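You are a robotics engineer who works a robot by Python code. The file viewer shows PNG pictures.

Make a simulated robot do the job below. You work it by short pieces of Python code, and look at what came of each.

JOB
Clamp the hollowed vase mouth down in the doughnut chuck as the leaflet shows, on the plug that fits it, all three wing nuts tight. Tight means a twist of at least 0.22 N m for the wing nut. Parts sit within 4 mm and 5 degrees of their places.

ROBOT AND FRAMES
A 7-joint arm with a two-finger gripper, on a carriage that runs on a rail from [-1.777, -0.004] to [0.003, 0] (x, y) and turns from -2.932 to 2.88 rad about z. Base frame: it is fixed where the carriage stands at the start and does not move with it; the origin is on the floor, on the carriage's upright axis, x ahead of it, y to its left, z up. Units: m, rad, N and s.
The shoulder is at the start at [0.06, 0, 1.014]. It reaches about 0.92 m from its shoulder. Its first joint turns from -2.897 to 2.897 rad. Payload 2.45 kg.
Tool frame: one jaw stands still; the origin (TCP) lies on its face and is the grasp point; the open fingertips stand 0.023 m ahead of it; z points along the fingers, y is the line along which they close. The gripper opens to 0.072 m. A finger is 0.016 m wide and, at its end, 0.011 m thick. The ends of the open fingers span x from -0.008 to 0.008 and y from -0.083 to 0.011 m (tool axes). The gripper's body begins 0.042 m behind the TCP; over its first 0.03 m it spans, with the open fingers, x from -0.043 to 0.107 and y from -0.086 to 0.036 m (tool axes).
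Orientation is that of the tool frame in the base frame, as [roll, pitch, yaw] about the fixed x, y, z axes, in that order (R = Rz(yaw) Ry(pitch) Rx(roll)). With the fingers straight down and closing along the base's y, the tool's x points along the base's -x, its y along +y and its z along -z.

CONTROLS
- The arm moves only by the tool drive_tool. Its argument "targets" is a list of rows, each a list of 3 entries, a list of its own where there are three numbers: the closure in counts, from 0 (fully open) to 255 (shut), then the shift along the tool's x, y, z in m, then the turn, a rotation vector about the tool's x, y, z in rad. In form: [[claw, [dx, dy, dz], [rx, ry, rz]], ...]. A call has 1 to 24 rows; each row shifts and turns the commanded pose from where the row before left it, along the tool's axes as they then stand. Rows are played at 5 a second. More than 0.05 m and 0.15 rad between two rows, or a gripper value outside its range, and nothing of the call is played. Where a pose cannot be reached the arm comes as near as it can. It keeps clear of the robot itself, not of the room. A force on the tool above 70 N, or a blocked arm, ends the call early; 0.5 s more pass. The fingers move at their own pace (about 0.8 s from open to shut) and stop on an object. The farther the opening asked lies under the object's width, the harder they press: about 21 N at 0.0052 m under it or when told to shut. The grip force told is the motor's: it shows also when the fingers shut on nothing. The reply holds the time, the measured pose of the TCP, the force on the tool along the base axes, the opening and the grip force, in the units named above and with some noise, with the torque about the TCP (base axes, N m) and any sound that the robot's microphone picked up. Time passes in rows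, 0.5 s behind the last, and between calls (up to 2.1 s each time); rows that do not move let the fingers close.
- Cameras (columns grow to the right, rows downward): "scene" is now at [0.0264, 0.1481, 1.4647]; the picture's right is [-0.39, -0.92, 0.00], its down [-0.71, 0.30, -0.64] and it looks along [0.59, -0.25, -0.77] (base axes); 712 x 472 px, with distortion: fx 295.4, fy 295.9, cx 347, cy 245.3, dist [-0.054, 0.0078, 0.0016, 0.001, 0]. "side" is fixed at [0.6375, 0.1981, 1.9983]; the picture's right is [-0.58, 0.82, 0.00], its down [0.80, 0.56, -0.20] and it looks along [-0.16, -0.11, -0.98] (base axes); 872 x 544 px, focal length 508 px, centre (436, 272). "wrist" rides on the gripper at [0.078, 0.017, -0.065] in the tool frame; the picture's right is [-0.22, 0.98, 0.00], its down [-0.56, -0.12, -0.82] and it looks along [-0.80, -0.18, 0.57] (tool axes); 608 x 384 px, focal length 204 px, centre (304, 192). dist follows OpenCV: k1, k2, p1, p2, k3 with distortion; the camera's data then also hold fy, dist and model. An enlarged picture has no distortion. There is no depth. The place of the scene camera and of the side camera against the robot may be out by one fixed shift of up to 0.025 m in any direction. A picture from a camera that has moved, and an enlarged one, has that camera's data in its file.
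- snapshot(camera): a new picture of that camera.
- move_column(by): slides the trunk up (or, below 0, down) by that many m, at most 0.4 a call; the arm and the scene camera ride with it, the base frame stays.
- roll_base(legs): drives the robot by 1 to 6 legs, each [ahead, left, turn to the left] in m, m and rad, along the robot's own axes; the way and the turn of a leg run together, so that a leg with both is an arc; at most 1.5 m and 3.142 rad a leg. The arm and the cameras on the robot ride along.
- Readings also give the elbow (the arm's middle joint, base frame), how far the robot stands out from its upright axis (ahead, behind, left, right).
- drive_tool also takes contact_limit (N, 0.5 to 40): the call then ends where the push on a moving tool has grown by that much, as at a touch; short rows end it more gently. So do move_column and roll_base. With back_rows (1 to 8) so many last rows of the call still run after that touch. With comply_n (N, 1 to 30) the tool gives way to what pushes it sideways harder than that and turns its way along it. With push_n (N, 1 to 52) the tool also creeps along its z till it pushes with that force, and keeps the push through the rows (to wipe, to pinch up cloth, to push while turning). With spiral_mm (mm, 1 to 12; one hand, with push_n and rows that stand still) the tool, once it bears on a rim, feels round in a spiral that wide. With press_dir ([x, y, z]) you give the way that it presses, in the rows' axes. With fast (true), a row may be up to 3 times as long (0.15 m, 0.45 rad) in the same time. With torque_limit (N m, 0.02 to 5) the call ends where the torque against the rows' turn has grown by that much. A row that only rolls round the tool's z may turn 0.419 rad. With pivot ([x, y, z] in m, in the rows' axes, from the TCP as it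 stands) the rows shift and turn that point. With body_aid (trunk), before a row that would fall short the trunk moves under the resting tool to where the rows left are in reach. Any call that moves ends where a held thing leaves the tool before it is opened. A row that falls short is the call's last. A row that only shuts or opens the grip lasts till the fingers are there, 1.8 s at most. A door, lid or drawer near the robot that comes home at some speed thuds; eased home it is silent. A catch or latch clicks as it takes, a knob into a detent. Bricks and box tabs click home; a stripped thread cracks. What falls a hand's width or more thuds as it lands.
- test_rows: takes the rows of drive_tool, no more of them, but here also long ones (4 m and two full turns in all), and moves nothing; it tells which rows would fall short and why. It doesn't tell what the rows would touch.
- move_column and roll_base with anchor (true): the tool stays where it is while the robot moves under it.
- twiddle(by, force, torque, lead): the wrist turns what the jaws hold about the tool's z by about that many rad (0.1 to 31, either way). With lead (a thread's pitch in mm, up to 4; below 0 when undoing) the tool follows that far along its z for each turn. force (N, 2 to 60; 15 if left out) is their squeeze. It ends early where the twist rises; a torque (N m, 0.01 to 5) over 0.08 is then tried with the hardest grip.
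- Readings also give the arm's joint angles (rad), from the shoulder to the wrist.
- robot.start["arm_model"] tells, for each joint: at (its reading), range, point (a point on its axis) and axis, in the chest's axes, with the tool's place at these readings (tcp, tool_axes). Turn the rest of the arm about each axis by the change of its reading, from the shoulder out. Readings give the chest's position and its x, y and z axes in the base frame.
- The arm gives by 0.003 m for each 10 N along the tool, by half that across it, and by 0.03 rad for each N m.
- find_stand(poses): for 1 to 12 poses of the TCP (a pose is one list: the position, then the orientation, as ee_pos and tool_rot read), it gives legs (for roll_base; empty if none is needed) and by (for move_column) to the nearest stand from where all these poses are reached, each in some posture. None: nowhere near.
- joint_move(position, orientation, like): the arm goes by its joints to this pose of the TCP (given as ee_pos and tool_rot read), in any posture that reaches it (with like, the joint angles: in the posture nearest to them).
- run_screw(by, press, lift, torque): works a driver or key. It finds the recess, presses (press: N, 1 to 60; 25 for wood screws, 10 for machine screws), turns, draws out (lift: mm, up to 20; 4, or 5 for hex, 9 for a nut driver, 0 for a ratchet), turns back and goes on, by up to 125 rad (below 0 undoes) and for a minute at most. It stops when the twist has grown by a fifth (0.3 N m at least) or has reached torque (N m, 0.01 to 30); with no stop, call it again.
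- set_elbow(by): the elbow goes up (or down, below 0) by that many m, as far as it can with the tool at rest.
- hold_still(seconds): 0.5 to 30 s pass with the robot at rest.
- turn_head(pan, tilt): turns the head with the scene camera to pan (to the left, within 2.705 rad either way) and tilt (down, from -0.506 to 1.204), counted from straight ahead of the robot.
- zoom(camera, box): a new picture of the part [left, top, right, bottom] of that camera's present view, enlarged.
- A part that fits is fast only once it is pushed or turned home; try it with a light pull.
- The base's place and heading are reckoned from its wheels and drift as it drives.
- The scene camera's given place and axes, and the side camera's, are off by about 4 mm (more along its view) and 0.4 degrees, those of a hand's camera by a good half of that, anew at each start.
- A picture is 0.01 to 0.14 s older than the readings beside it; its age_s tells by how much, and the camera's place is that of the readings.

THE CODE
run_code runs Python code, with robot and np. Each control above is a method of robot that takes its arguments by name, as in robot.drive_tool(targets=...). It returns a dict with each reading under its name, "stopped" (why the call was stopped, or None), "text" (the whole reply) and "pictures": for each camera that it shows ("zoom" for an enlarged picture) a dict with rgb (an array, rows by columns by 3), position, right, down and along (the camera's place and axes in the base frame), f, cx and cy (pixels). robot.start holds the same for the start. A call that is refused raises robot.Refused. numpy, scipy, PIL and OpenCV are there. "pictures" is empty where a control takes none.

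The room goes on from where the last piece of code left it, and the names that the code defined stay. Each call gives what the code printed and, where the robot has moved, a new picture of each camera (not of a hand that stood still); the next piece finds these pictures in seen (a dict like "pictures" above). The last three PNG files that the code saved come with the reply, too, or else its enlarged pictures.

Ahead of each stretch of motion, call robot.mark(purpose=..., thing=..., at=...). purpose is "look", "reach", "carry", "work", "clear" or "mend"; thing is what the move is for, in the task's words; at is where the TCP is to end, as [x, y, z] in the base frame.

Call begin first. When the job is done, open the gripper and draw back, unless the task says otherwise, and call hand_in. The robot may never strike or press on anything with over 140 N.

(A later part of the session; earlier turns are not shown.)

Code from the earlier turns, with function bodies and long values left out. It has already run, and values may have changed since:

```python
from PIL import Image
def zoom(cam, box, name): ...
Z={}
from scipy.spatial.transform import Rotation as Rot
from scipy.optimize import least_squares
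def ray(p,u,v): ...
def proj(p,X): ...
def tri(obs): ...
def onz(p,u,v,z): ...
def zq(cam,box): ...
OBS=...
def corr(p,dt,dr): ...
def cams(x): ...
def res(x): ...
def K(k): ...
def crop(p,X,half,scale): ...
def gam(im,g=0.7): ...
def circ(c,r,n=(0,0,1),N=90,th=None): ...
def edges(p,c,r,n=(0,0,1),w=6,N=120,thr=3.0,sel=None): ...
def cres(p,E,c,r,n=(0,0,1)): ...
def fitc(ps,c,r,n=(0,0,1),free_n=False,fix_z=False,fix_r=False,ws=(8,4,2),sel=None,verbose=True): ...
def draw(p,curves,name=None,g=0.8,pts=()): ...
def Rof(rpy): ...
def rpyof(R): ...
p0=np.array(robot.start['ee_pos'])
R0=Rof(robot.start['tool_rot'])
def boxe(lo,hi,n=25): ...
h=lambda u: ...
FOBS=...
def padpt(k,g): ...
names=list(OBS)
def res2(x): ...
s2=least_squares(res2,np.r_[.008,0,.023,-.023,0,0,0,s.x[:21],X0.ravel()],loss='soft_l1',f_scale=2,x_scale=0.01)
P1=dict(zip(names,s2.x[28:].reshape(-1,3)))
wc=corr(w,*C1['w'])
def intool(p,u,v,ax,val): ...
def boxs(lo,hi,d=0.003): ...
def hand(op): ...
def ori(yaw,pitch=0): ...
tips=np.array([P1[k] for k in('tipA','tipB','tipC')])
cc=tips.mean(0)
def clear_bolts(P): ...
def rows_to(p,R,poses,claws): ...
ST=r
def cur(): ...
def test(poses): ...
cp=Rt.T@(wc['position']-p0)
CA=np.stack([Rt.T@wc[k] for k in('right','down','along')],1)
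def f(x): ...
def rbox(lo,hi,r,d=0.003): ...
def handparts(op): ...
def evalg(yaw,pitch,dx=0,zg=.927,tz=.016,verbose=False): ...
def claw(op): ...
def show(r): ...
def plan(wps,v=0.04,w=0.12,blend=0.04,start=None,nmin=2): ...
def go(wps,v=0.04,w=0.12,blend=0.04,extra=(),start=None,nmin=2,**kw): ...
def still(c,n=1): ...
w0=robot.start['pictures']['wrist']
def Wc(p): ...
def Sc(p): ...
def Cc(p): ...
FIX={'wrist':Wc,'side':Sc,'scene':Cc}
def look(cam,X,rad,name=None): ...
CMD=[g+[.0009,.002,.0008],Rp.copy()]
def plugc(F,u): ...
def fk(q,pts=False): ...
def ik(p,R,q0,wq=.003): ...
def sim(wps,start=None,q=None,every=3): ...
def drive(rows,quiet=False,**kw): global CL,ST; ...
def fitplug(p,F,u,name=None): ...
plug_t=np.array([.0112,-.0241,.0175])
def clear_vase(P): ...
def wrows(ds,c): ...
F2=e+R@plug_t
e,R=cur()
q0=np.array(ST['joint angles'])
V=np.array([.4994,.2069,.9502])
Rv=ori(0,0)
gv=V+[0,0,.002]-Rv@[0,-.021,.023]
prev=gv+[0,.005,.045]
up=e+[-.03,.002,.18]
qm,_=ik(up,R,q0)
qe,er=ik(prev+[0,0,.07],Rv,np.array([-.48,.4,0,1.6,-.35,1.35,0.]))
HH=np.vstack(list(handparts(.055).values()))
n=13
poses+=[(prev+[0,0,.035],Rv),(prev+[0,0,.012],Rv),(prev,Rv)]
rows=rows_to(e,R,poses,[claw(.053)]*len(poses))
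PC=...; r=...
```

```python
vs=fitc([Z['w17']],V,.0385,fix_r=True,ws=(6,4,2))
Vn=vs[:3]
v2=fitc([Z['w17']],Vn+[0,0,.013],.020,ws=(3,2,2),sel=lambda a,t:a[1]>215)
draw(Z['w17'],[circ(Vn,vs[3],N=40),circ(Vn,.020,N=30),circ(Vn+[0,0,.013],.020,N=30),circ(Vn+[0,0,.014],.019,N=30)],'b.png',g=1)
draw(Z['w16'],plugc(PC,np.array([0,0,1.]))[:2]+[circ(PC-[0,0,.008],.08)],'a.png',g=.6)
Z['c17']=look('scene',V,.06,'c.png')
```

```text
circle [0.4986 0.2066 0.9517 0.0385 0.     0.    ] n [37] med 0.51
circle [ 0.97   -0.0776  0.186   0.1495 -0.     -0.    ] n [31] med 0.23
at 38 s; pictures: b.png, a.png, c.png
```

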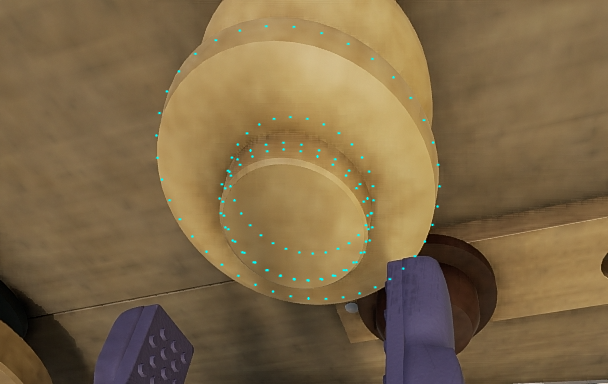

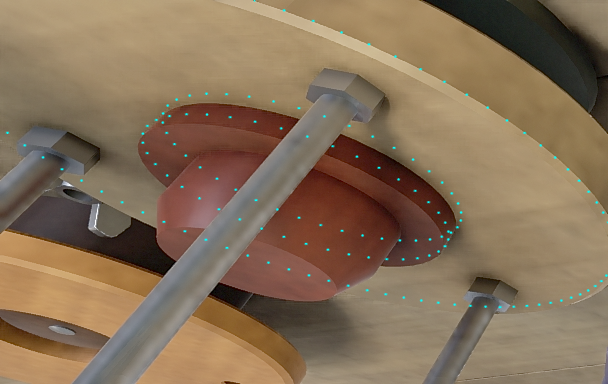

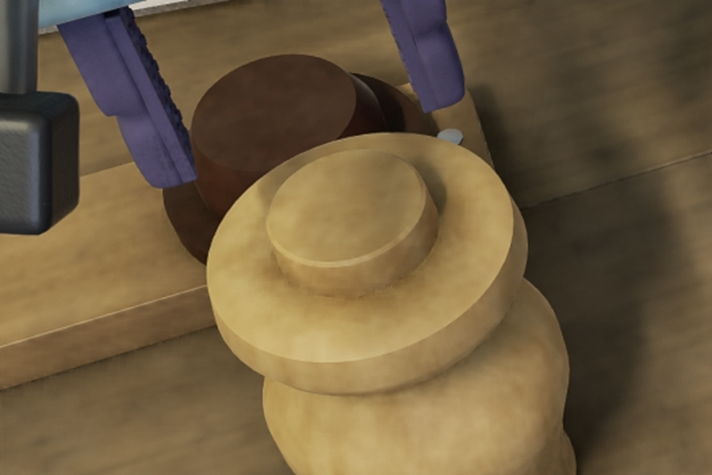

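```python
def fitpts(p,E,c,r,**kw):
    s=least_squares(lambda x:cres(p,np.array(E,float),x,r),c,x_scale=.001);print('pts',s.x,np.round(s.fun,1));return s.x
p=Z['w17']
c=fitpts(p,[(276,41),(157,150),(316,304),(435,190)],V,.0385)
vs=fitc([p],c,.0385,fix_r=True,ws=(3,2,2));Vn=vs[:3]
draw(p,[circ(Vn,vs[3],N=40),circ(Vn,.020,N=30),circ(Vn+[0,0,.013],.020,N=30),circ(Vn+[0,0,.014],.019,N=30)],'b.png',g=1)
print(p['R'].T@(p['raw']['position']-p['tcp']),Rot.from_matrix(np.stack([p['raw'][k] for k in('right','down','along')],1)@np.stack([p[k] for k in('right','down','along')],1).T).as_rotvec())
for k in('w5','w7','w8','w10','w13'):
    p=Z[k];print(k,p['R'].T@(p['raw']['position']-p['tcp']),p['R']@(p['R'].T@(p['raw']['position']-p['tcp'])-[.078,.017,-.065]))
```

```text
pts [0.5013 0.205  0.9512] [-0.1  0.2 -0.2  0.2]
circle [0.5012 0.205  0.9514 0.0385 0.     0.    ] n [111] med 0.22
[ 0.0796  0.0173 -0.0646] [-0.0004  0.0041 -0.0042]
w5 [ 0.0779  0.0158 -0.0649] [ 0.0001 -0.0012 -0.0001]
w7 [ 0.0782  0.0162 -0.065 ] [-0.0002 -0.0008 -0.    ]
w8 [ 0.079   0.0156 -0.065 ] [-0.001  -0.0014  0.0001]
w10 [ 0.0772  0.0187 -0.065 ] [-0.0015 -0.0008 -0.0007]
w13 [ 0.0797  0.0159 -0.0645] [-0.0001 -0.0011 -0.0017]
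at 38 s; pictures: b.png
```

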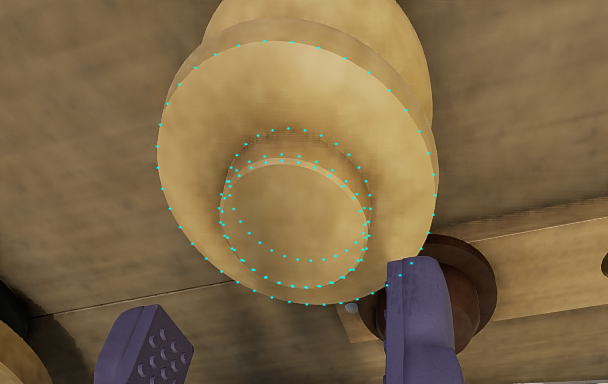

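```python
def Aof(p): return np.stack([p[k] for k in('right','down','along')],1)
def orth(A): return Rot.from_matrix(A).as_matrix()
DW=[orth(Aof(w0)).T@(wc['position']-w0['position']),orth(Aof(w0)).T@orth(Aof(wc))]
def Wc(p):
    q=dict(p);raw=p.get('raw') or {k:p[k] for k in('position','right','down','along')}
    A=orth(Aof(raw));q['position']=raw['position']+A@DW[0];A=A@DW[1]
    for i,k in enumerate(('right','down','along')): q[k]=A[:,i]
    q['R']=orth(A@CA.T);q['tcp']=q['position']-q['R']@cp;q['raw']=raw
    return q
def true():
    q=Wc(robot.snapshot(camera='wrist')['pictures']['wrist']);return q['tcp'],q['R']
FIX['wrist']=Wc
XC={'w17':Aof(Z['w17']).T@(Vn-Z['w17']['position']),'w5':Aof(Z['w5']).T@(np.array([.4886,.3153,.8833])-Z['w5']['position'])}
p=Wc(Z['w17']);Vn=p['position']+Aof(p)@XC['w17'];print(Vn,true()[0],CMD[0])
gv=Vn+[0,0,.0015]-Rv@[0,-.0203,.023]
r=go([(gv+[0,.004,.012],Rv,claw(.053)),(gv,Rv,claw(.048))],v=.015,blend=.004,start=true(),extra=still(claw(.043))+still(claw(.038))+still(255,2))
Z['w18']=look('wrist',Vn,.05);vs=fitc([Z['w18']],Vn,.0385,fix_r=True,free_n=True,ws=(6,4,2))
draw(Z['w18'],[circ(vs[:3],vs[3],np.r_[vs[4:],1],N=40)],'a.png',g=1)
e,R=true();print(e,e-gv,R.T@(vs[:3]-e))
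```

```text
[0.5014 0.2069 0.9513] [0.5008 0.2345 1.0199] [0.4994 0.2329 1.0202]
{'t': 40.8, 'ee_pos': [0.5002, 0.226, 0.9768], 'tool_rot': [3.141, 0.005, 3.139], 'wrist_force': [-0.5, -0.7, 2.1], 'mean force': [-0.11, -0.39, 3.27], 'wrist_torque': [-0.13, 0.02, 0.03], 'opening': 0.0395, 'gripper_force': 20.6, 'joint angles': [-0.307, 0.515, 0.23, 1.81, -0.414, 0.969, 0.36], 'chest position': [-0.0004, -0.0006, 1.0144], 'stopped': None}
  >> joints allow a turn about the tool's z of: [4.887, -3.84]
  ee-cmd mm [-0.1  0.3  0.7] rot [-0.003  0.003 -0.001]
circle [0.5003 0.2069 0.95   0.0385 0.0023 0.0035] n [93] med 0.21
[0.5006 0.2272 0.9765] [-0.0008 -0.      0.0007] [ 0.0004 -0.0202  0.0265]
at 41 s; pictures: scene, wrist, side, a.png
```

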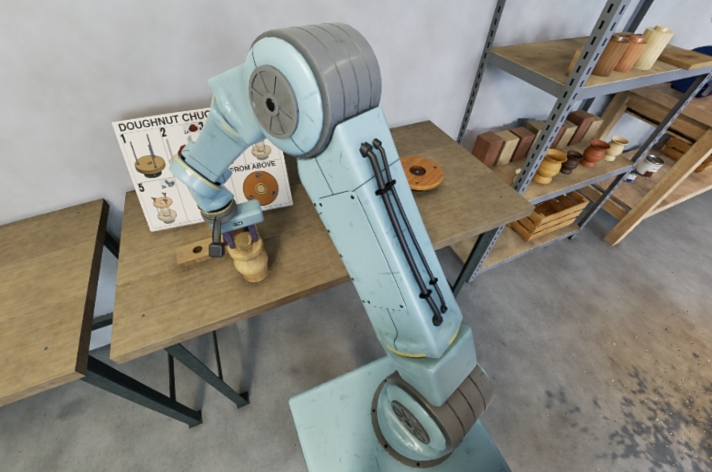

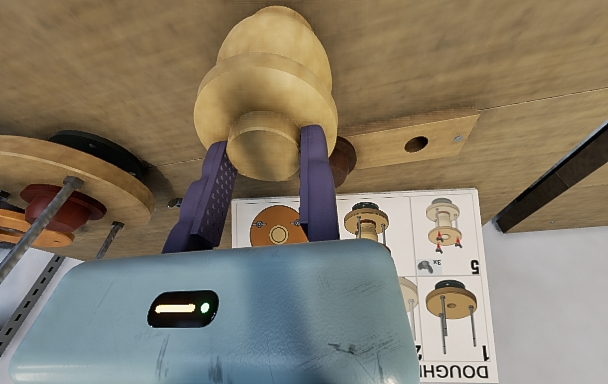

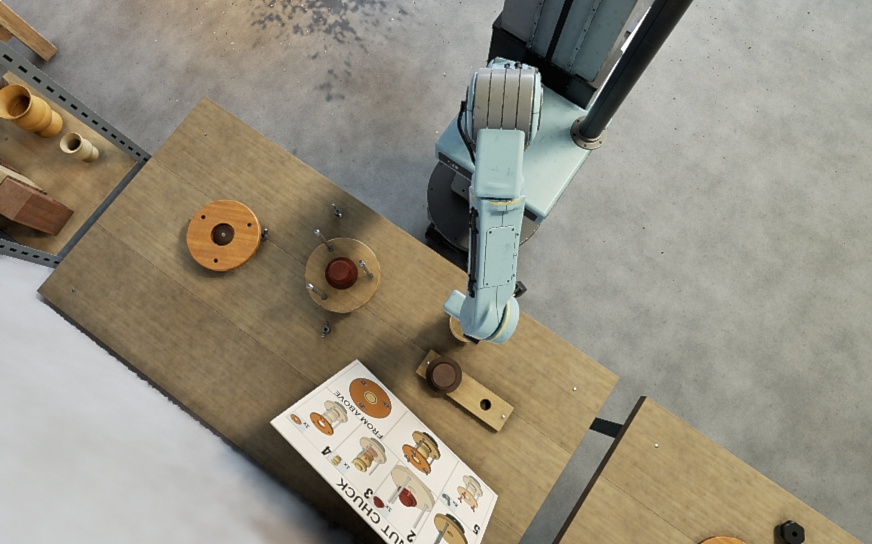

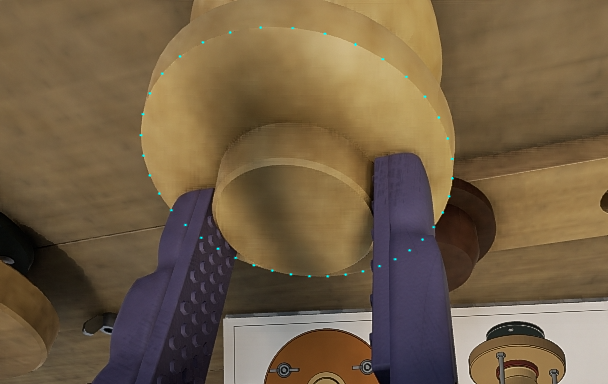

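```python
e,R=true();vase_t=R.T@(vs[:3]-e)
VF=PC+[0,0,.1116]
robot.mark(purpose='carry',thing='vase',at=(VF-Rv@vase_t).tolist())
r=go([(CMD[0]+[0,0,.04],CMD[1],255)],v=.012,start=CMD)
e,R=true();Z['w19']=look('wrist',e+R@vase_t,.05);v2=fitc([Z['w19']],e+R@vase_t,.0385,fix_r=True,free_n=True,ws=(6,4,2))
print(R.T@(v2[:3]-e),vase_t,R.T@np.r_[v2[4:],1])
```

```text
{'t': 42.2, 'ee_pos': [0.5002, 0.228, 1.0166], 'tool_rot': [3.136, 0.005, 3.138], 'wrist_force': [-0.1, -0.4, -2.6], 'wrist_torque': [0.06, 0.01, 0.0], 'opening': 0.0395, 'gripper_force': 20.5, 'joint angles': [-0.302, 0.463, 0.239, 1.763, -0.424, 1.082, 0.305], 'chest position': [-0.0001, -0.0005, 1.0144], 'stopped': None}
  >> joints allow a turn about the tool's z of: [4.887, -3.665]
  ee-cmd mm [-0.1  2.3  0.5] rot [ 0.002  0.003 -0.002]
circle [ 0.5019  0.2082  0.9895  0.0385 -0.0009 -0.0032] n [90] med 0.21
[ 0.0004 -0.0202  0.0265] [ 0.0004 -0.0202  0.0265] [-0.003 -0.    -1.   ]
at 42 s; pictures: scene, wrist, side, 140_zoom.png
```

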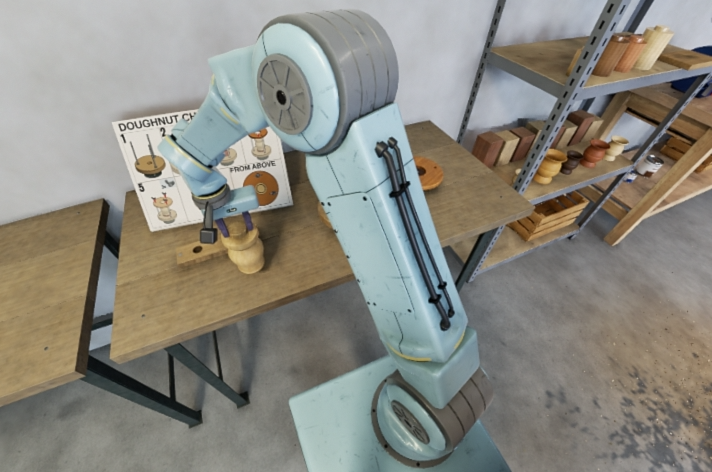

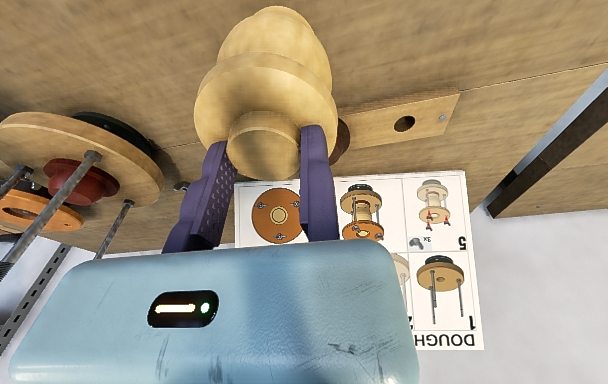

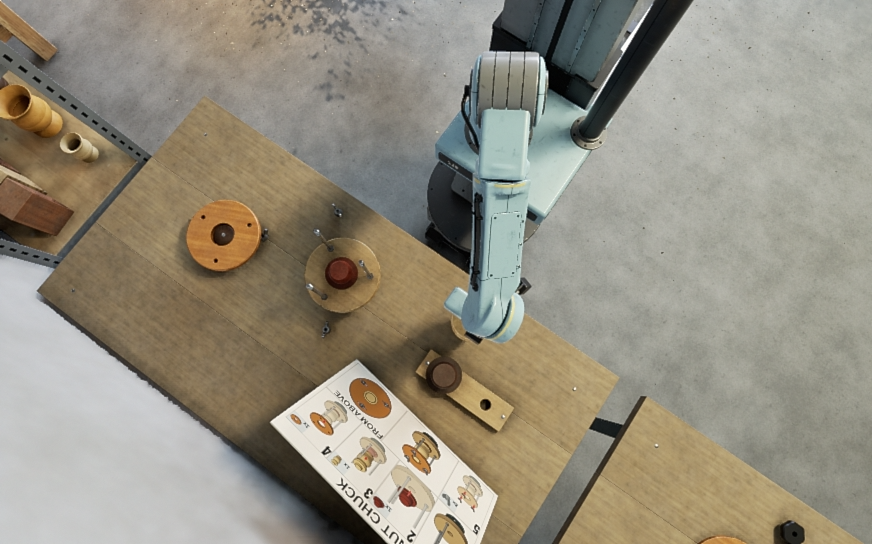

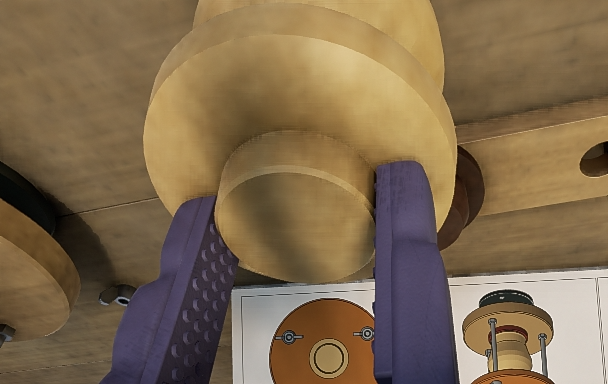

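```python
tv=VF-Rv@vase_t+[.001,0,0];print(tv)
wps=[([.505,.20,1.14],Rv,255),([.535,.10,1.225],Rv,255),([tv[0],tv[1],1.228],Rv,255),(tv+[0,0,.038],Rv,255)]
_,out,_=plan(wps,v=.028,blend=.025,start=CMD)
VP=np.vstack([circ(vase_t+[0,0,z],rr) for z,rr in((0,.039),(.015,.039),(.04,.04),(.06,.04),(.08,.036),(.1116,.032))])
cl=[round(clear_bolts(VP@b.T+a),3) for a,b in out];tt=test([(a,b) for a,b,c in wps]);print(cl,len(out),tt)
if min(cl)>.012 and len(out)<=24 and 'every row' in tt:
    r=go(wps,v=.028,blend=.025,start=CMD)
    e,R=true();print(e,rpyof(R),'mouth',e+R@(vase_t+[0,0,.1116]))
    Z['w20']=look('wrist',cc-[0,0,.03],.1);draw(Z['w20'],[circ(PC,.0355,N=30),circ(PC-[0,0,.008],.08,N=40),circ(e+R@vase_t,.0385,N=30)],'a.png',pts=tips,g=1)
    Z['s20']=look('side',cc-[0,0,.07],.09,'b.png');Z['c20']=look('scene',cc-[0,0,.07],.1,'c.png')
```

```text
[ 0.5721 -0.0579  1.0548]
[np.float64(0.187), np.float64(0.182), np.float64(0.176), np.float64(0.171), np.float64(0.164), np.float64(0.15), np.float64(0.131), np.float64(0.114), np.float64(0.096), np.float64(0.078), np.float64(0.059), np.float64(0.039), np.float64(0.031), np.float64(0.033), np.float64(0.032), np.float64(0.034), np.float64(0.028), np.float64(0.025), np.float64(0.02), np.float64(0.017), np.float64(0.017), np.float64(0.017)] 22 every row is in reach
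{'t': 47.0, 'ee_pos': [0.572, -0.0567, 1.0902], 'tool_rot': [3.141, -0.005, 3.138], 'wrist_force': [-0.9, 0.4, -1.9], 'wrist_torque': [0.05, 0.03, 0.0], 'opening': 0.0395, 'gripper_force': 19.7, 'joint angles': [0.201, 0.431, 0.129, 1.552, -0.45, 1.382, -0.447], 'chest position': [-0.0001, -0.0005, 1.0137], 'stopped': None}
  >> joints allow a turn about the tool's z of: [5.411, -2.793]
  ee-cmd mm [-0.1  1.2 -2.6] rot [ 0.001  0.005 -0.004]
[ 0.5738 -0.056   1.0913] [-3.1414 -0.0072  3.1373] mouth [ 0.5723 -0.0763  0.9532]
at 47 s; pictures: scene, wrist, side, a.png, b.png, c.png
```

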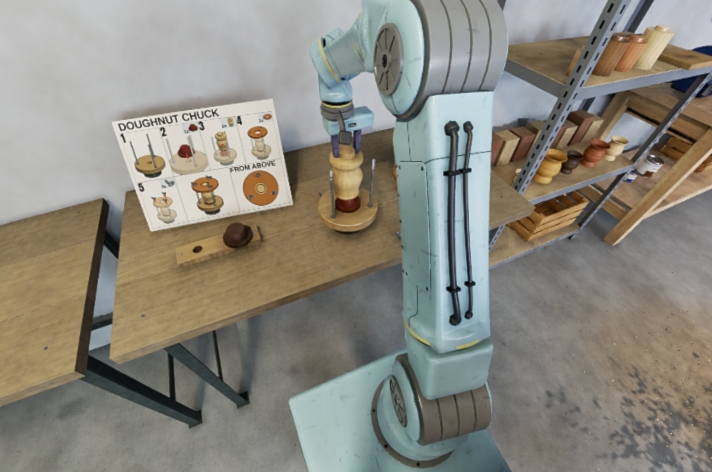

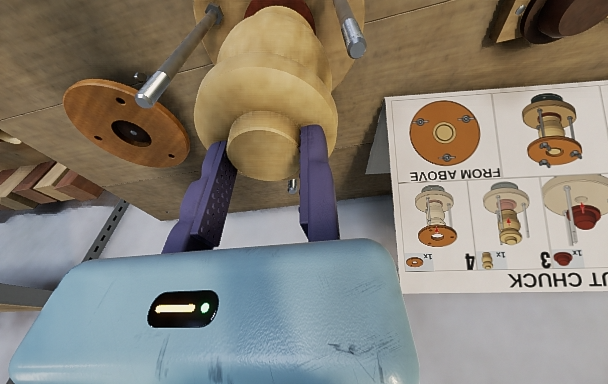

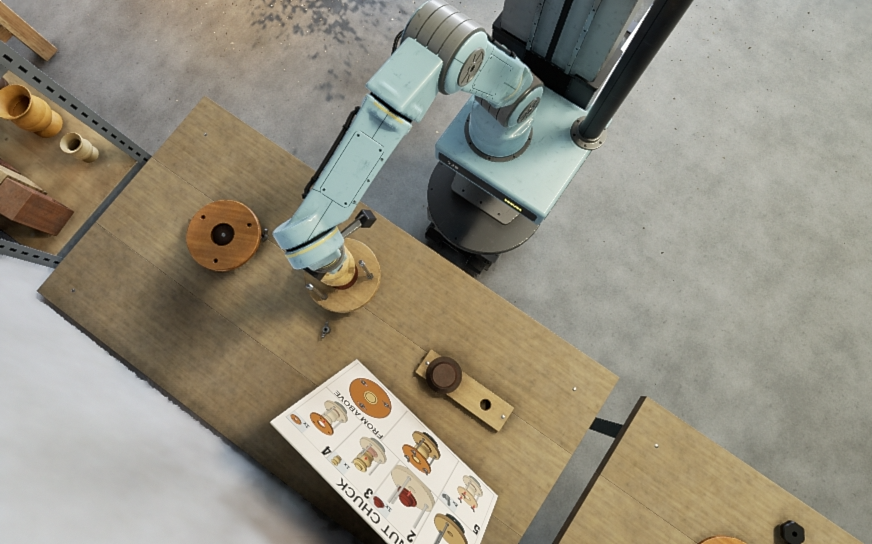

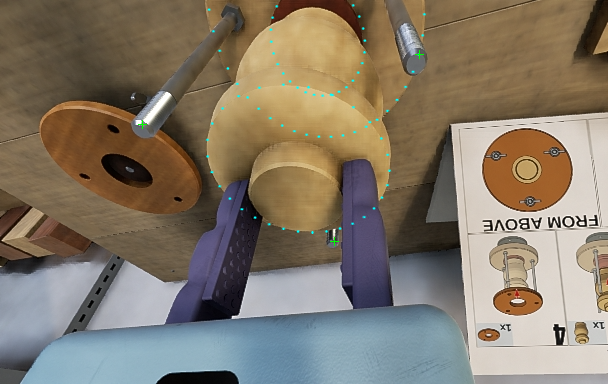

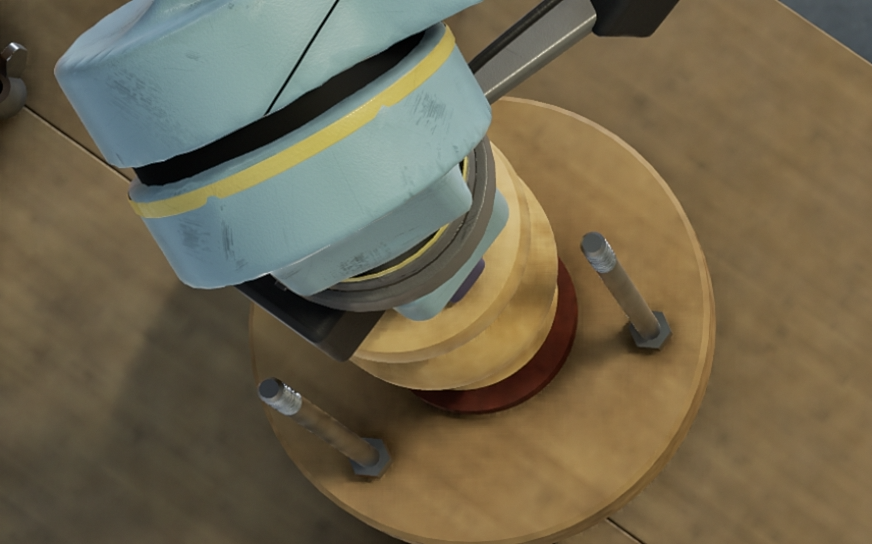

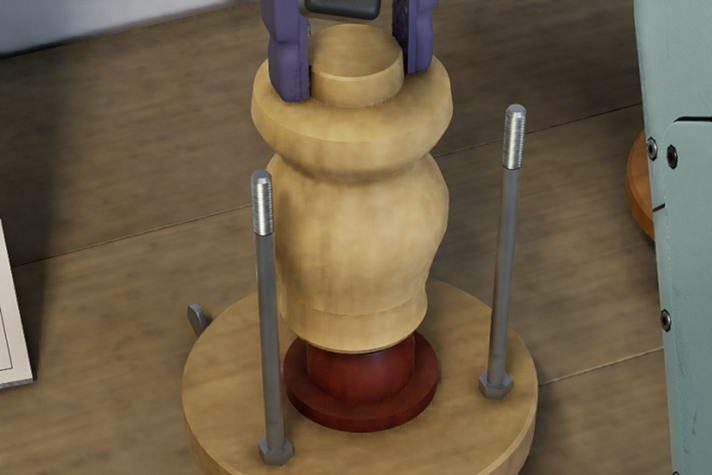

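```python
for k,t in zip('ABC',tips): Z['wt'+k]=look('wrist',t+[.0015,0,-.008],.02)
Z['w21']=look('wrist',P1['rscrew'],.09)
Image.fromarray(np.vstack([Z['wt'+k]['rgb'] for k in 'ABC'])).save('a.png')
r=drive(wrows([[-.0004,-.0012,-.005],[0,-.0005,-.005]]+[[0,0,-.005]]*4+[[0,0,-.003]]*2+[[0,0,-.002]]*2,255)+still(255,2),contact_limit=8)
e,R=true();print(e,rpyof(R),'mouth',e+R@(vase_t+[0,0,.1116]))
Z['c21']=look('scene',cc-[0,0,.07],.1,'c.png')
```

```text
{'t': 49.6, 'ee_pos': [0.5723, -0.0581, 1.0546], 'tool_rot': [-3.141, -0.005, 3.136], 'wrist_force': [-1.2, -0.8, 3.8], 'mean force': [-1.27, 0.79, 3.74], 'wrist_torque': [-0.01, 0.0, 0.02], 'opening': 0.0395, 'gripper_force': 20.2, 'joint angles': [0.201, 0.463, 0.126, 1.614, -0.415, 1.264, -0.403], 'chest position': [-0.0005, -0.0005, 1.0137], 'stopped': None}
  >> joints allow a turn about the tool's z of: [5.411, -2.967]
  ee-cmd mm [0.6 1.5 1.8] rot [-0.001  0.005 -0.006]
[ 0.5738 -0.0566  1.0555] [-3.1408 -0.0065  3.1367] mouth [ 0.5724 -0.0769  0.9174]
at 50 s; pictures: scene, wrist, side, a.png, c.png
```

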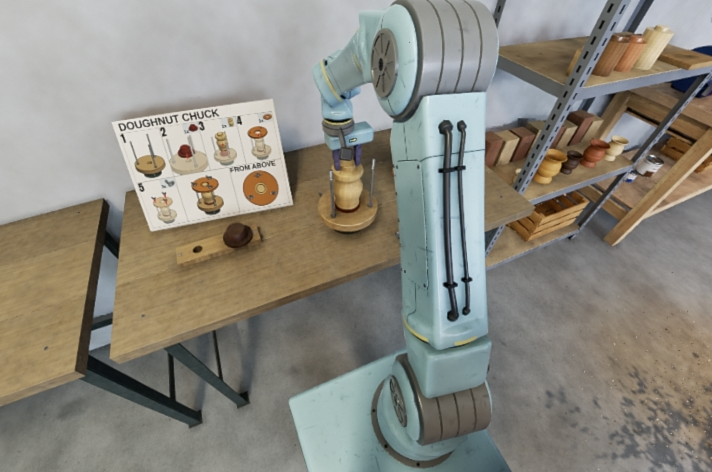

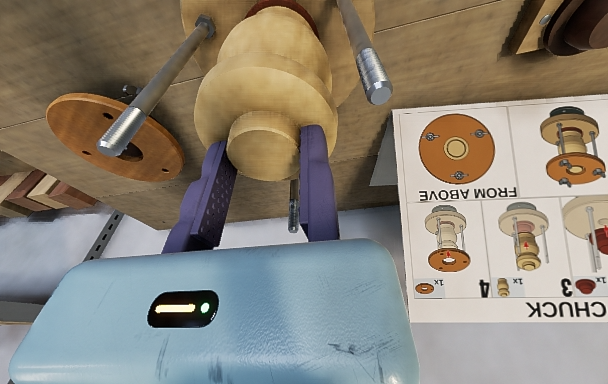

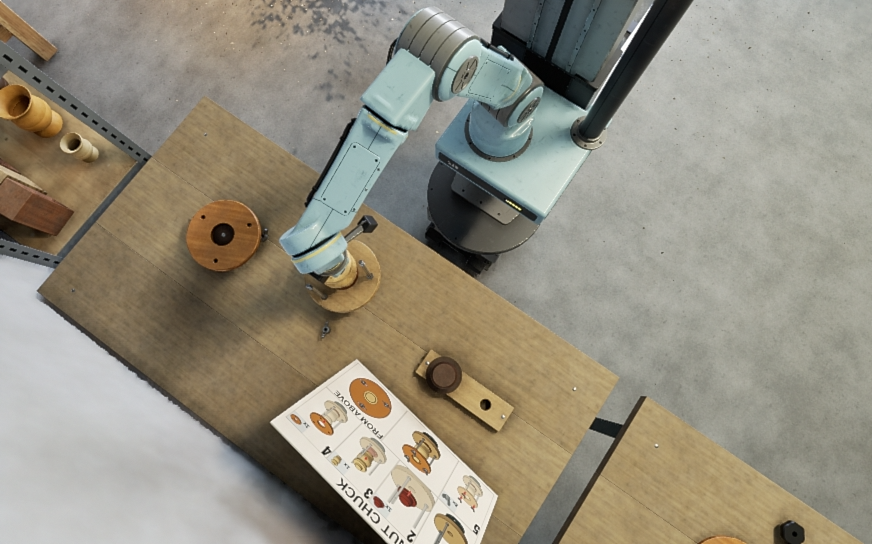

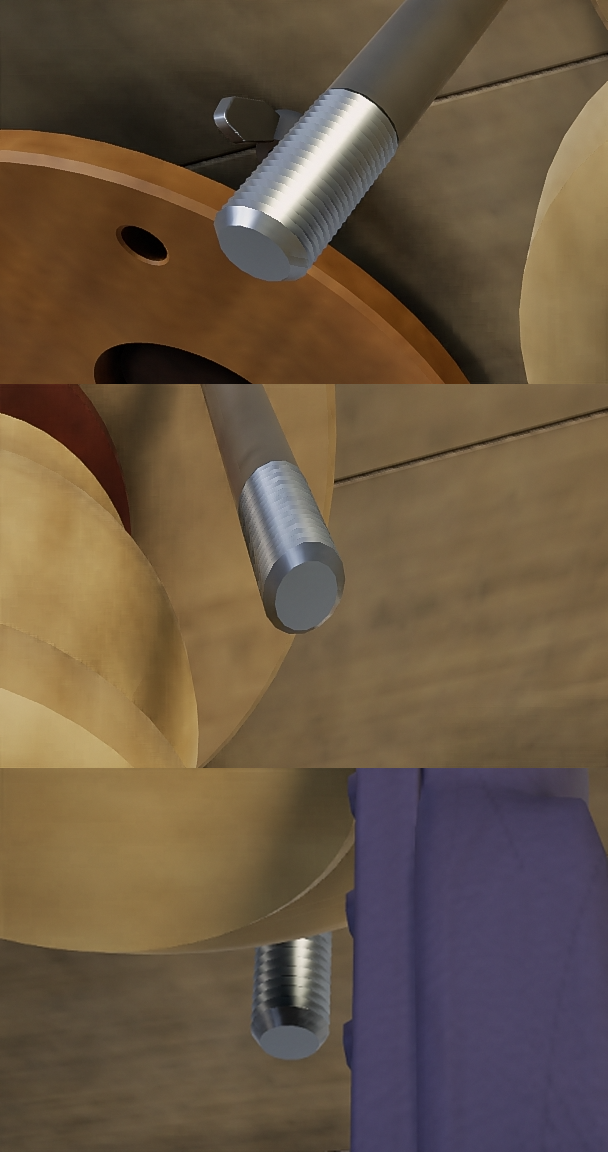

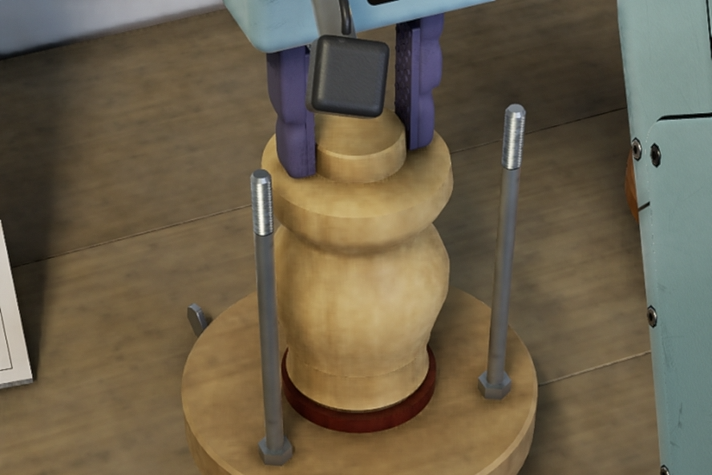

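```python
for k,t in zip('ABC',tips): Z['wu'+k]=look('wrist',t+[.0015,0,-.006],.016)
Image.fromarray(np.vstack([Z['wu'+k]['rgb'] for k in 'ABC'])).save('a.png')
RC=np.array([.6511,-.3579,.8877])
p=Z['w21'];draw(crop(p,RC,190,2.5),[circ(RC,.027,N=30),circ(RC,.080,N=50)],'b.png',g=.6)
p=K('cg');draw(crop(p,RC,100,4.5),[circ(RC,.027,N=40),circ(RC-[0,0,.006],.025,N=40)],'c.png',g=.5)
```

```text
at 50 s; pictures: a.png, b.png, c.png
```

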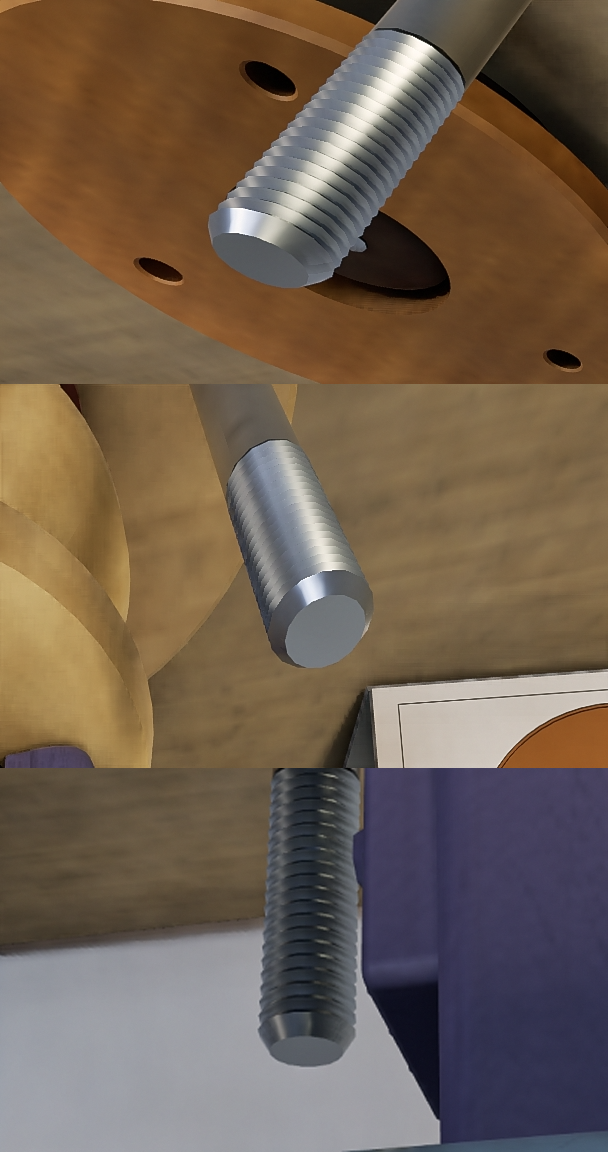

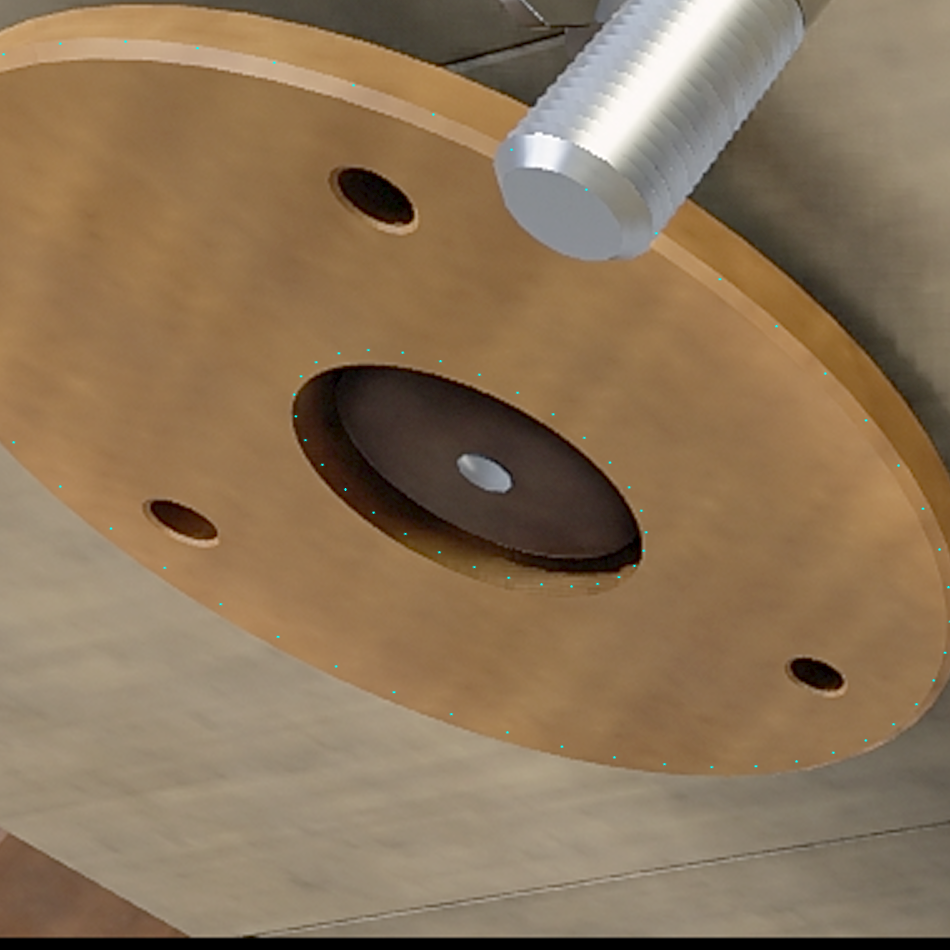

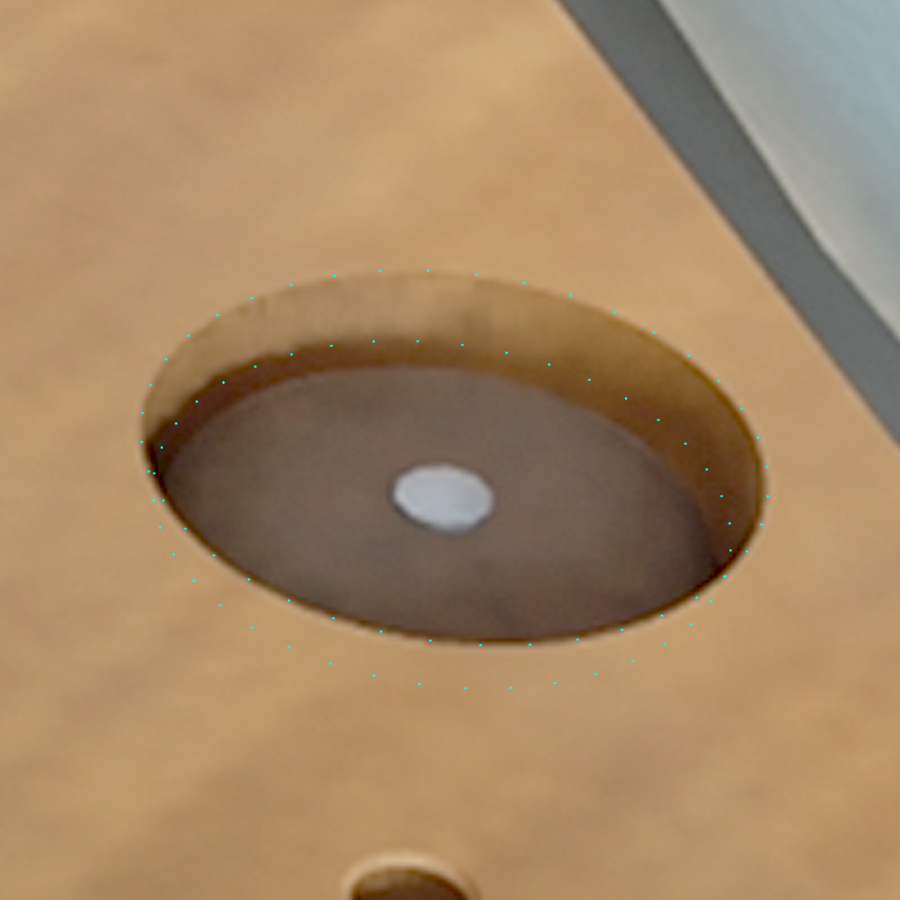

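```python
Z['w21c']=crop(Z['w21'],RC,190,2.5)
add={'tipA':[('wtA',254,253),('wuA',261,261)],'tipB':[('wtB',306,211),('wuB',325,247)],'tipC':[('wtC',289,274),('wuC',305,283),('w8',166,245)],
'rh1':[('w21c',374,200)],'rh2':[('w21c',181,522)],'rh3':[('w21c',817,676)],'rscrew':[('w21c',485,472)],'tscrew':[('w6',306,102)],'n3':[('w8',423,57)],
'rack2':[('w10',97,222),('w9',451,371),('w11',67,221)],'rackhole':[('w10',162,117),('w11',141,102)],'Ln':[('w20',496,156)],'Lbr':[('w20',450,124)]}
OB2={k:v+add.get(k,[]) for k,v in OBS.items()}
def rawof(p): return p.get('raw') or {k:p[k] for k in('position','right','down','along')}
vkey=lambda p:tuple(np.round(rawof(p)['position'],2))
views=sorted({vkey(Z[k]) for v in OB2.values() for k,_,_ in v if k[0]=='w'}|{vkey(Z['w17'])});print(len(views))
def wcam(p,x):
    raw=rawof(p);A=orth(Aof(raw));i=views.index(vkey(p));dv=x[21+6*i:27+6*i]
    q=dict(p);q['position']=raw['position']+A@x[15:18]+dv[:3];A=Rot.from_rotvec(dv[3:]).as_matrix()@A@Rot.from_rotvec(x[18:21]).as_matrix()
    for j,k in enumerate(('right','down','along')): q[k]=A[:,j]
    return q
NV=21+6*len(views)
def res3(x):
    C=cams(x);X=x[NV:].reshape(-1,3);r=[];cache={}
    for n,P in zip(names,X):
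        for k,u_,v_ in OB2[n]:
            if k not in cache: cache[k]=wcam(Z[k],x) if k[0]=='w' else corr(Z[k],*C[k[0]])
            r+=list((proj(cache[k],P)[0]-[u_,v_])/(1.5 if k[:2] in('wt','wu') or k=='w21c' else .7))
    g=lambda n:X[names.index(n)]
    for k,P in(('w5',g('redtop')),('w17',g('vtop')-[0,0,.0139])):
        q=wcam(Z[k],x);r+=list((q['position']+Aof(q)@XC[k]-P)/.0004)
    r+=list(x[0:3]/0.02)+list(x[3:6]/0.004)+list(x[6:9]/0.006)+list(x[9:12]/0.004)+list(x[12:15]/0.006)+list(x[15:18]/0.008)+list(x[18:21]/0.005)
    r+=list((x[21:NV].reshape(-1,6)/([.0003]*3+[.001]*3)).ravel())
    for a,b in [('tipA','tipB'),('tipA','tipC'),('n1','n3'),('n1','n2'),('rh1','rh2'),('rh1','rh3'),('rack1','rack2'),('tcorner','tseam'),('Lbr','Lbl')]:
        r.append((g(a)[2]-g(b)[2])/0.0002)
    return np.array(r)
x0=np.r_[s2.x[7:22],DW[0],Rot.from_matrix(DW[1]).as_rotvec(),np.zeros(6*len(views)),np.array([P1[n] for n in names]).ravel()]
s3=least_squares(res3,x0,x_scale=.01,max_nfev=8)
print(s3.cost,len(s3.fun));print(x0[:21].reshape(-1,3));print(s3.x[:21].reshape(-1,3))
for v,d in zip(views,s3.x[21:NV].reshape(-1,6)): print(np.array(v),np.round(d*1000,1))
P2=dict(zip(names,s3.x[NV:].reshape(-1,3)))
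for n in names: print(n,P2[n],np.round((P2[n]-P1[n])*1000,1))
```

```text
8
39.710458676248 256
[[-0.0125  0.0097 -0.0052]
 [ 0.0008 -0.0016 -0.0009]
 [ 0.0041 -0.0009 -0.0027]
 [-0.0011  0.0018  0.0008]
 [ 0.0032  0.0028 -0.0019]
 [ 0.0031  0.0036  0.0068]
 [-0.0027  0.0015 -0.0022]]
[[-0.0159  0.008  -0.0051]
 [ 0.0003 -0.0011  0.0003]
 [ 0.0037 -0.0037 -0.0011]
 [-0.001   0.0014 -0.0005]
 [ 0.0024 -0.0011 -0.0004]
 [ 0.0012  0.0013  0.005 ]
 [-0.0062  0.0025 -0.0041]]
[0.28 0.23 1.35] [ 0.3 -0.1  0.3  0.1 -1.  -0.4]
[0.42 0.25 1.09] [-0.1 -0.1 -0.1 -0.1  0.3 -0.1]
[0.42 0.36 1.  ] [-0.1 -0.1 -0.1 -0.4  0.2  0.1]
[0.44 0.27 1.16] [-0.   0.1  0.2 -0.6 -0.   0.4]
[0.47 0.34 0.99] [ 0.3 -0.   0.2 -0.1 -0.8 -0.1]
[ 0.49 -0.04  1.12] [-0.  -0.5 -0.  -0.3  0.2 -0.5]
[ 0.49 -0.04  1.16] [-0.1  0.6 -0.2  1.  -0.1  0.8]
[0.5  0.32 0.97] [-0.2  0.  -0.3 -0.2  0.7  0.1]
tipA [ 0.5389 -0.1335  1.0576] [-0.8 -1.9  0.9]
tipB [ 0.5384 -0.026   1.0576] [-1.2 -1.8  0.8]
tipC [ 0.6317 -0.0794  1.0577] [-0.7 -1.8  1. ]
hole [ 0.5698 -0.08    0.9089] [-0.5 -1.9  0.8]
n1 [ 0.4542 -0.1938  0.8522] [-0.3 -1.9  1. ]
n3 [ 0.6899 -0.048   0.8523] [-0.1 -1.7  1. ]
n2 [ 0.6018 -0.2994  0.8523] [ 0.2 -2.1  1. ]
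rh1 [ 0.6    -0.3241  0.8888] [ 0.2 -1.7  1.5]
rh2 [ 0.6456 -0.4211  0.8889] [-0.  -2.1  1.5]
rh3 [ 0.7069 -0.3329  0.8888] [ 0.1 -1.7  1.5]
rscrew [ 0.6511 -0.3598  0.8844] [-0.  -1.9  0.9]
rack1 [0.6196 0.1804 0.8581] [-0.8 -1.7  0.9]
rack2 [0.6191 0.3803 0.8581] [-1.1 -1.5  1. ]
rackhole [0.6192 0.3352 0.8572] [-1.  -1.9  0.6]
tscrew [0.4787 0.48   0.8394] [-1.2 -1.9  0.4]
tcorner [0.3993 0.5494 0.8385] [-1.4 -2.1  0.1]
tseam [0.5993 0.5503 0.8386] [-1.2 -1.5  0.1]
vtop [0.4983 0.2053 0.9644] [-1.2 -1.7  0.4]
redtop [0.4879 0.3146 0.8831] [-1.1 -1.8  0.1]
darktop [0.6195 0.2255 0.8859] [-0.9 -1.7  0.7]
Ltr [0.8528 0.0264 1.1045] [-1.1 -1.2  1.9]
Lbr [0.7023 0.0474 0.8449] [-0.3 -2.1  0.7]
Lbl [0.7595 0.4629 0.845 ] [-0.9 -1.3  0.7]
Ln [0.7306 0.0935 0.8843] [-0.6 -1.6  1.1]
led [0.3396 0.1991 1.3466] [-2.3 -1.6 -0.3]
at 50 s; pictures: none, as the robot has not moved
```

```python
C0=cams(s3.x);DW=[s3.x[15:18],Rot.from_rotvec(s3.x[18:21]).as_matrix()]
EE=[(w0,p0,R0)]+[(Z[k],Z[k]['tcp'],Z[k]['R']) for k in('w5','w7','w8','w10','w11','w12','w13','w17')]+[(Z['w18'],np.array([0.5002, 0.226, 0.9768]),Rof([3.141, 0.005, 3.139])),(Z['w19'],np.array([0.5002, 0.228, 1.0166]),Rof([3.136, 0.005, 3.138])),(Z['w20'],np.array([0.572, -0.0567, 1.0902]),Rof([3.141, -0.005, 3.138])),(Z['wuA'],)+cur()]
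L=[(R_.T@(Wc(p)['position']-e_),R_.T@Aof(Wc(p))) for p,e_,R_ in EE]
CAn=Rot.from_matrix([b for a,b in L]).mean().as_matrix()
for a,b in L: print(a,Rot.from_matrix(b@CAn.T).as_rotvec())
print('change',Rot.from_matrix(CAn@orth(CA).T).as_rotvec())
def f(x):
    q=dict(Z['wf']);q['position']=x[:3];A=Rot.from_rotvec(x[3:6]).as_matrix()@CAn
    for j,k in enumerate(('right','down','along')): q[k]=A[:,j]
    g=x[6:];wq=Wc(Z['wf']);Rw=Aof(wq)@A.T;tw=wq['position']-Rw@x[:3];r=[]
    for k,c,u_,v_ in FOBS:
        r+=list(proj(q,padpt(k,g))[0]-[h(u_),h(v_)]) if c=='wf' else list((proj(K(c),tw+Rw@padpt(k,g))[0]-[h(u_),h(v_)])/2)
    return np.r_[r,x[3:6]/.0007,(g[0]-.008)/.0005,(g[1]-.0005)/.0004,(g[2]-.0228)/.0003]
sf=least_squares(f,np.r_[cp,0,0,0,s2.x[:4]],x_scale=.001);print(sf.x,sf.cost,cp)
```

```text
[ 0.0752  0.0151 -0.0629] [-0.0016 -0.0003 -0.0016]
[ 0.0729  0.0159 -0.0631] [-0.0003 -0.0003 -0.0001]
[ 0.0733  0.0163 -0.0632] [0.0019 0.0018 0.0002]
[ 0.074   0.0158 -0.0632] [-0.0009 -0.0015  0.0017]
[ 0.0722  0.0188 -0.0632] [ 0.0025 -0.001  -0.0008]
[ 0.0728  0.0173 -0.0627] [-0.0022 -0.0001  0.0018]
[ 0.0736  0.0198 -0.0626] [ 0.0004 -0.0004 -0.0006]
[ 0.0747  0.016  -0.0628] [-0.0016  0.0013  0.0018]
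[ 0.0747  0.0174 -0.0628] [0.0007 0.0004 0.0004]
[ 0.0747  0.0166 -0.0625] [ 0.0014 -0.0008  0.0011]
[ 0.0732  0.0155 -0.0623] [ 0.0012 -0.0002 -0.0013]
[ 0.0733  0.0159 -0.0641] [-0.0004  0.0009 -0.0006]
[ 0.0736  0.0166 -0.0639] [-0.001   0.0003 -0.002 ]
change [ 0.003  -0.0019 -0.0006]
[ 0.0726  0.0167 -0.0635 -0.0004 -0.0001  0.0002  0.0076  0.0008  0.0228 -0.0316] 12.703223370084695 [ 0.072   0.0164 -0.0637]
at 50 s; pictures: none, as the robot has not moved
```

```python
cp=sf.x[:3];CA=Rot.from_rotvec(sf.x[3:6]).as_matrix()@CAn
tips=np.array([P2[k] for k in('tipA','tipB','tipC')]);cc=tips.mean(0)
RC=np.mean([P2[k] for k in('rh1','rh2','rh3')],0)
ang=lambda P,c:np.degrees(np.angle(np.mean([((x[0]-c[0])+1j*(x[1]-c[1]))**3 for x in P]))/3)
ra=ang([P2[k] for k in('rh1','rh2','rh3')],RC);ca=ang(tips,cc);print(RC,ra,cc,ca)
Rr=ori(90+ra);gr=RC-Rr@[0,-.082,.023-.005]
e,R=CMD
wps=[(e+[.0,-.06,.06],ori(20),claw(.055)),([.575,-.33,1.05],ori(90),claw(.064)),(gr+Rr@[0,.003,-.06],Rr,claw(.064)),(gr+Rr@[0,.003,-.025],Rr,claw(.064))]
st=(e+[0,.003,.05],R)
_,out,_=plan(wps,w=.135,blend=.03,start=st);HH=np.vstack(list(handparts(.064).values()))
cl=[round(float(clear_bolts(HH@b.T+a)),3) for a,b in out];tt=test([st]+[(a,b) for a,b,c in wps]+[(gr,Rr),(gr+[0,0,.12],Rr),(np.r_[cc[0]-.082,cc[1],1.11],ori(90))]);print(cl,len(out),tt)
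if min(cl)>.015 and len(out)<=24 and 'every row' in tt:
    robot.mark(purpose='clear',thing='vase',at=st[0].tolist())
    r=drive(still(claw(.047))+wrows([[0,.002,.001],[0,.001,.009],[0,0,.02],[0,0,.02]],claw(.047)),quiet=True);print(r['stopped'],r['wrist_force'])
    robot.mark(purpose='reach',thing='doughnut ring',at=gr.tolist())
    r=go(wps,w=.135,blend=.03,start=CMD)
```

```text
[ 0.6508 -0.3594  0.8888] 25.251337537954708 [ 0.5696 -0.0796  1.0576] 0.22312872002365172
[0.034, 0.045, 0.042, 0.034, 0.031, 0.043, 0.057, 0.076, 0.095, 0.108, 0.121, 0.138, 0.156, 0.173, 0.19, 0.205, 0.203, 0.199] 18 every row is in reach
None [-0.5, -0.4, -1.0]
{'t': 56.2, 'ee_pos': [0.5729, -0.3944, 0.9325], 'tool_rot': [3.135, 0.002, -1.134], 'wrist_force': [-0.3, -0.8, -0.2], 'wrist_torque': [-0.01, -0.02, 0.0], 'opening': 0.0621, 'gripper_force': 0.1, 'joint angles': [0.848, 0.942, 0.403, 1.145, -0.735, 1.328, -2.819], 'chest position': [-0.0003, -0.0005, 1.0137], 'stopped': None}
  >> joints allow a turn about the tool's z of: [6.283, -0.175]
  ee-cmd mm [-1.   1.2  0.7] rot [-0.001  0.007 -0.004]
at 56 s; pictures: scene, wrist, side
```

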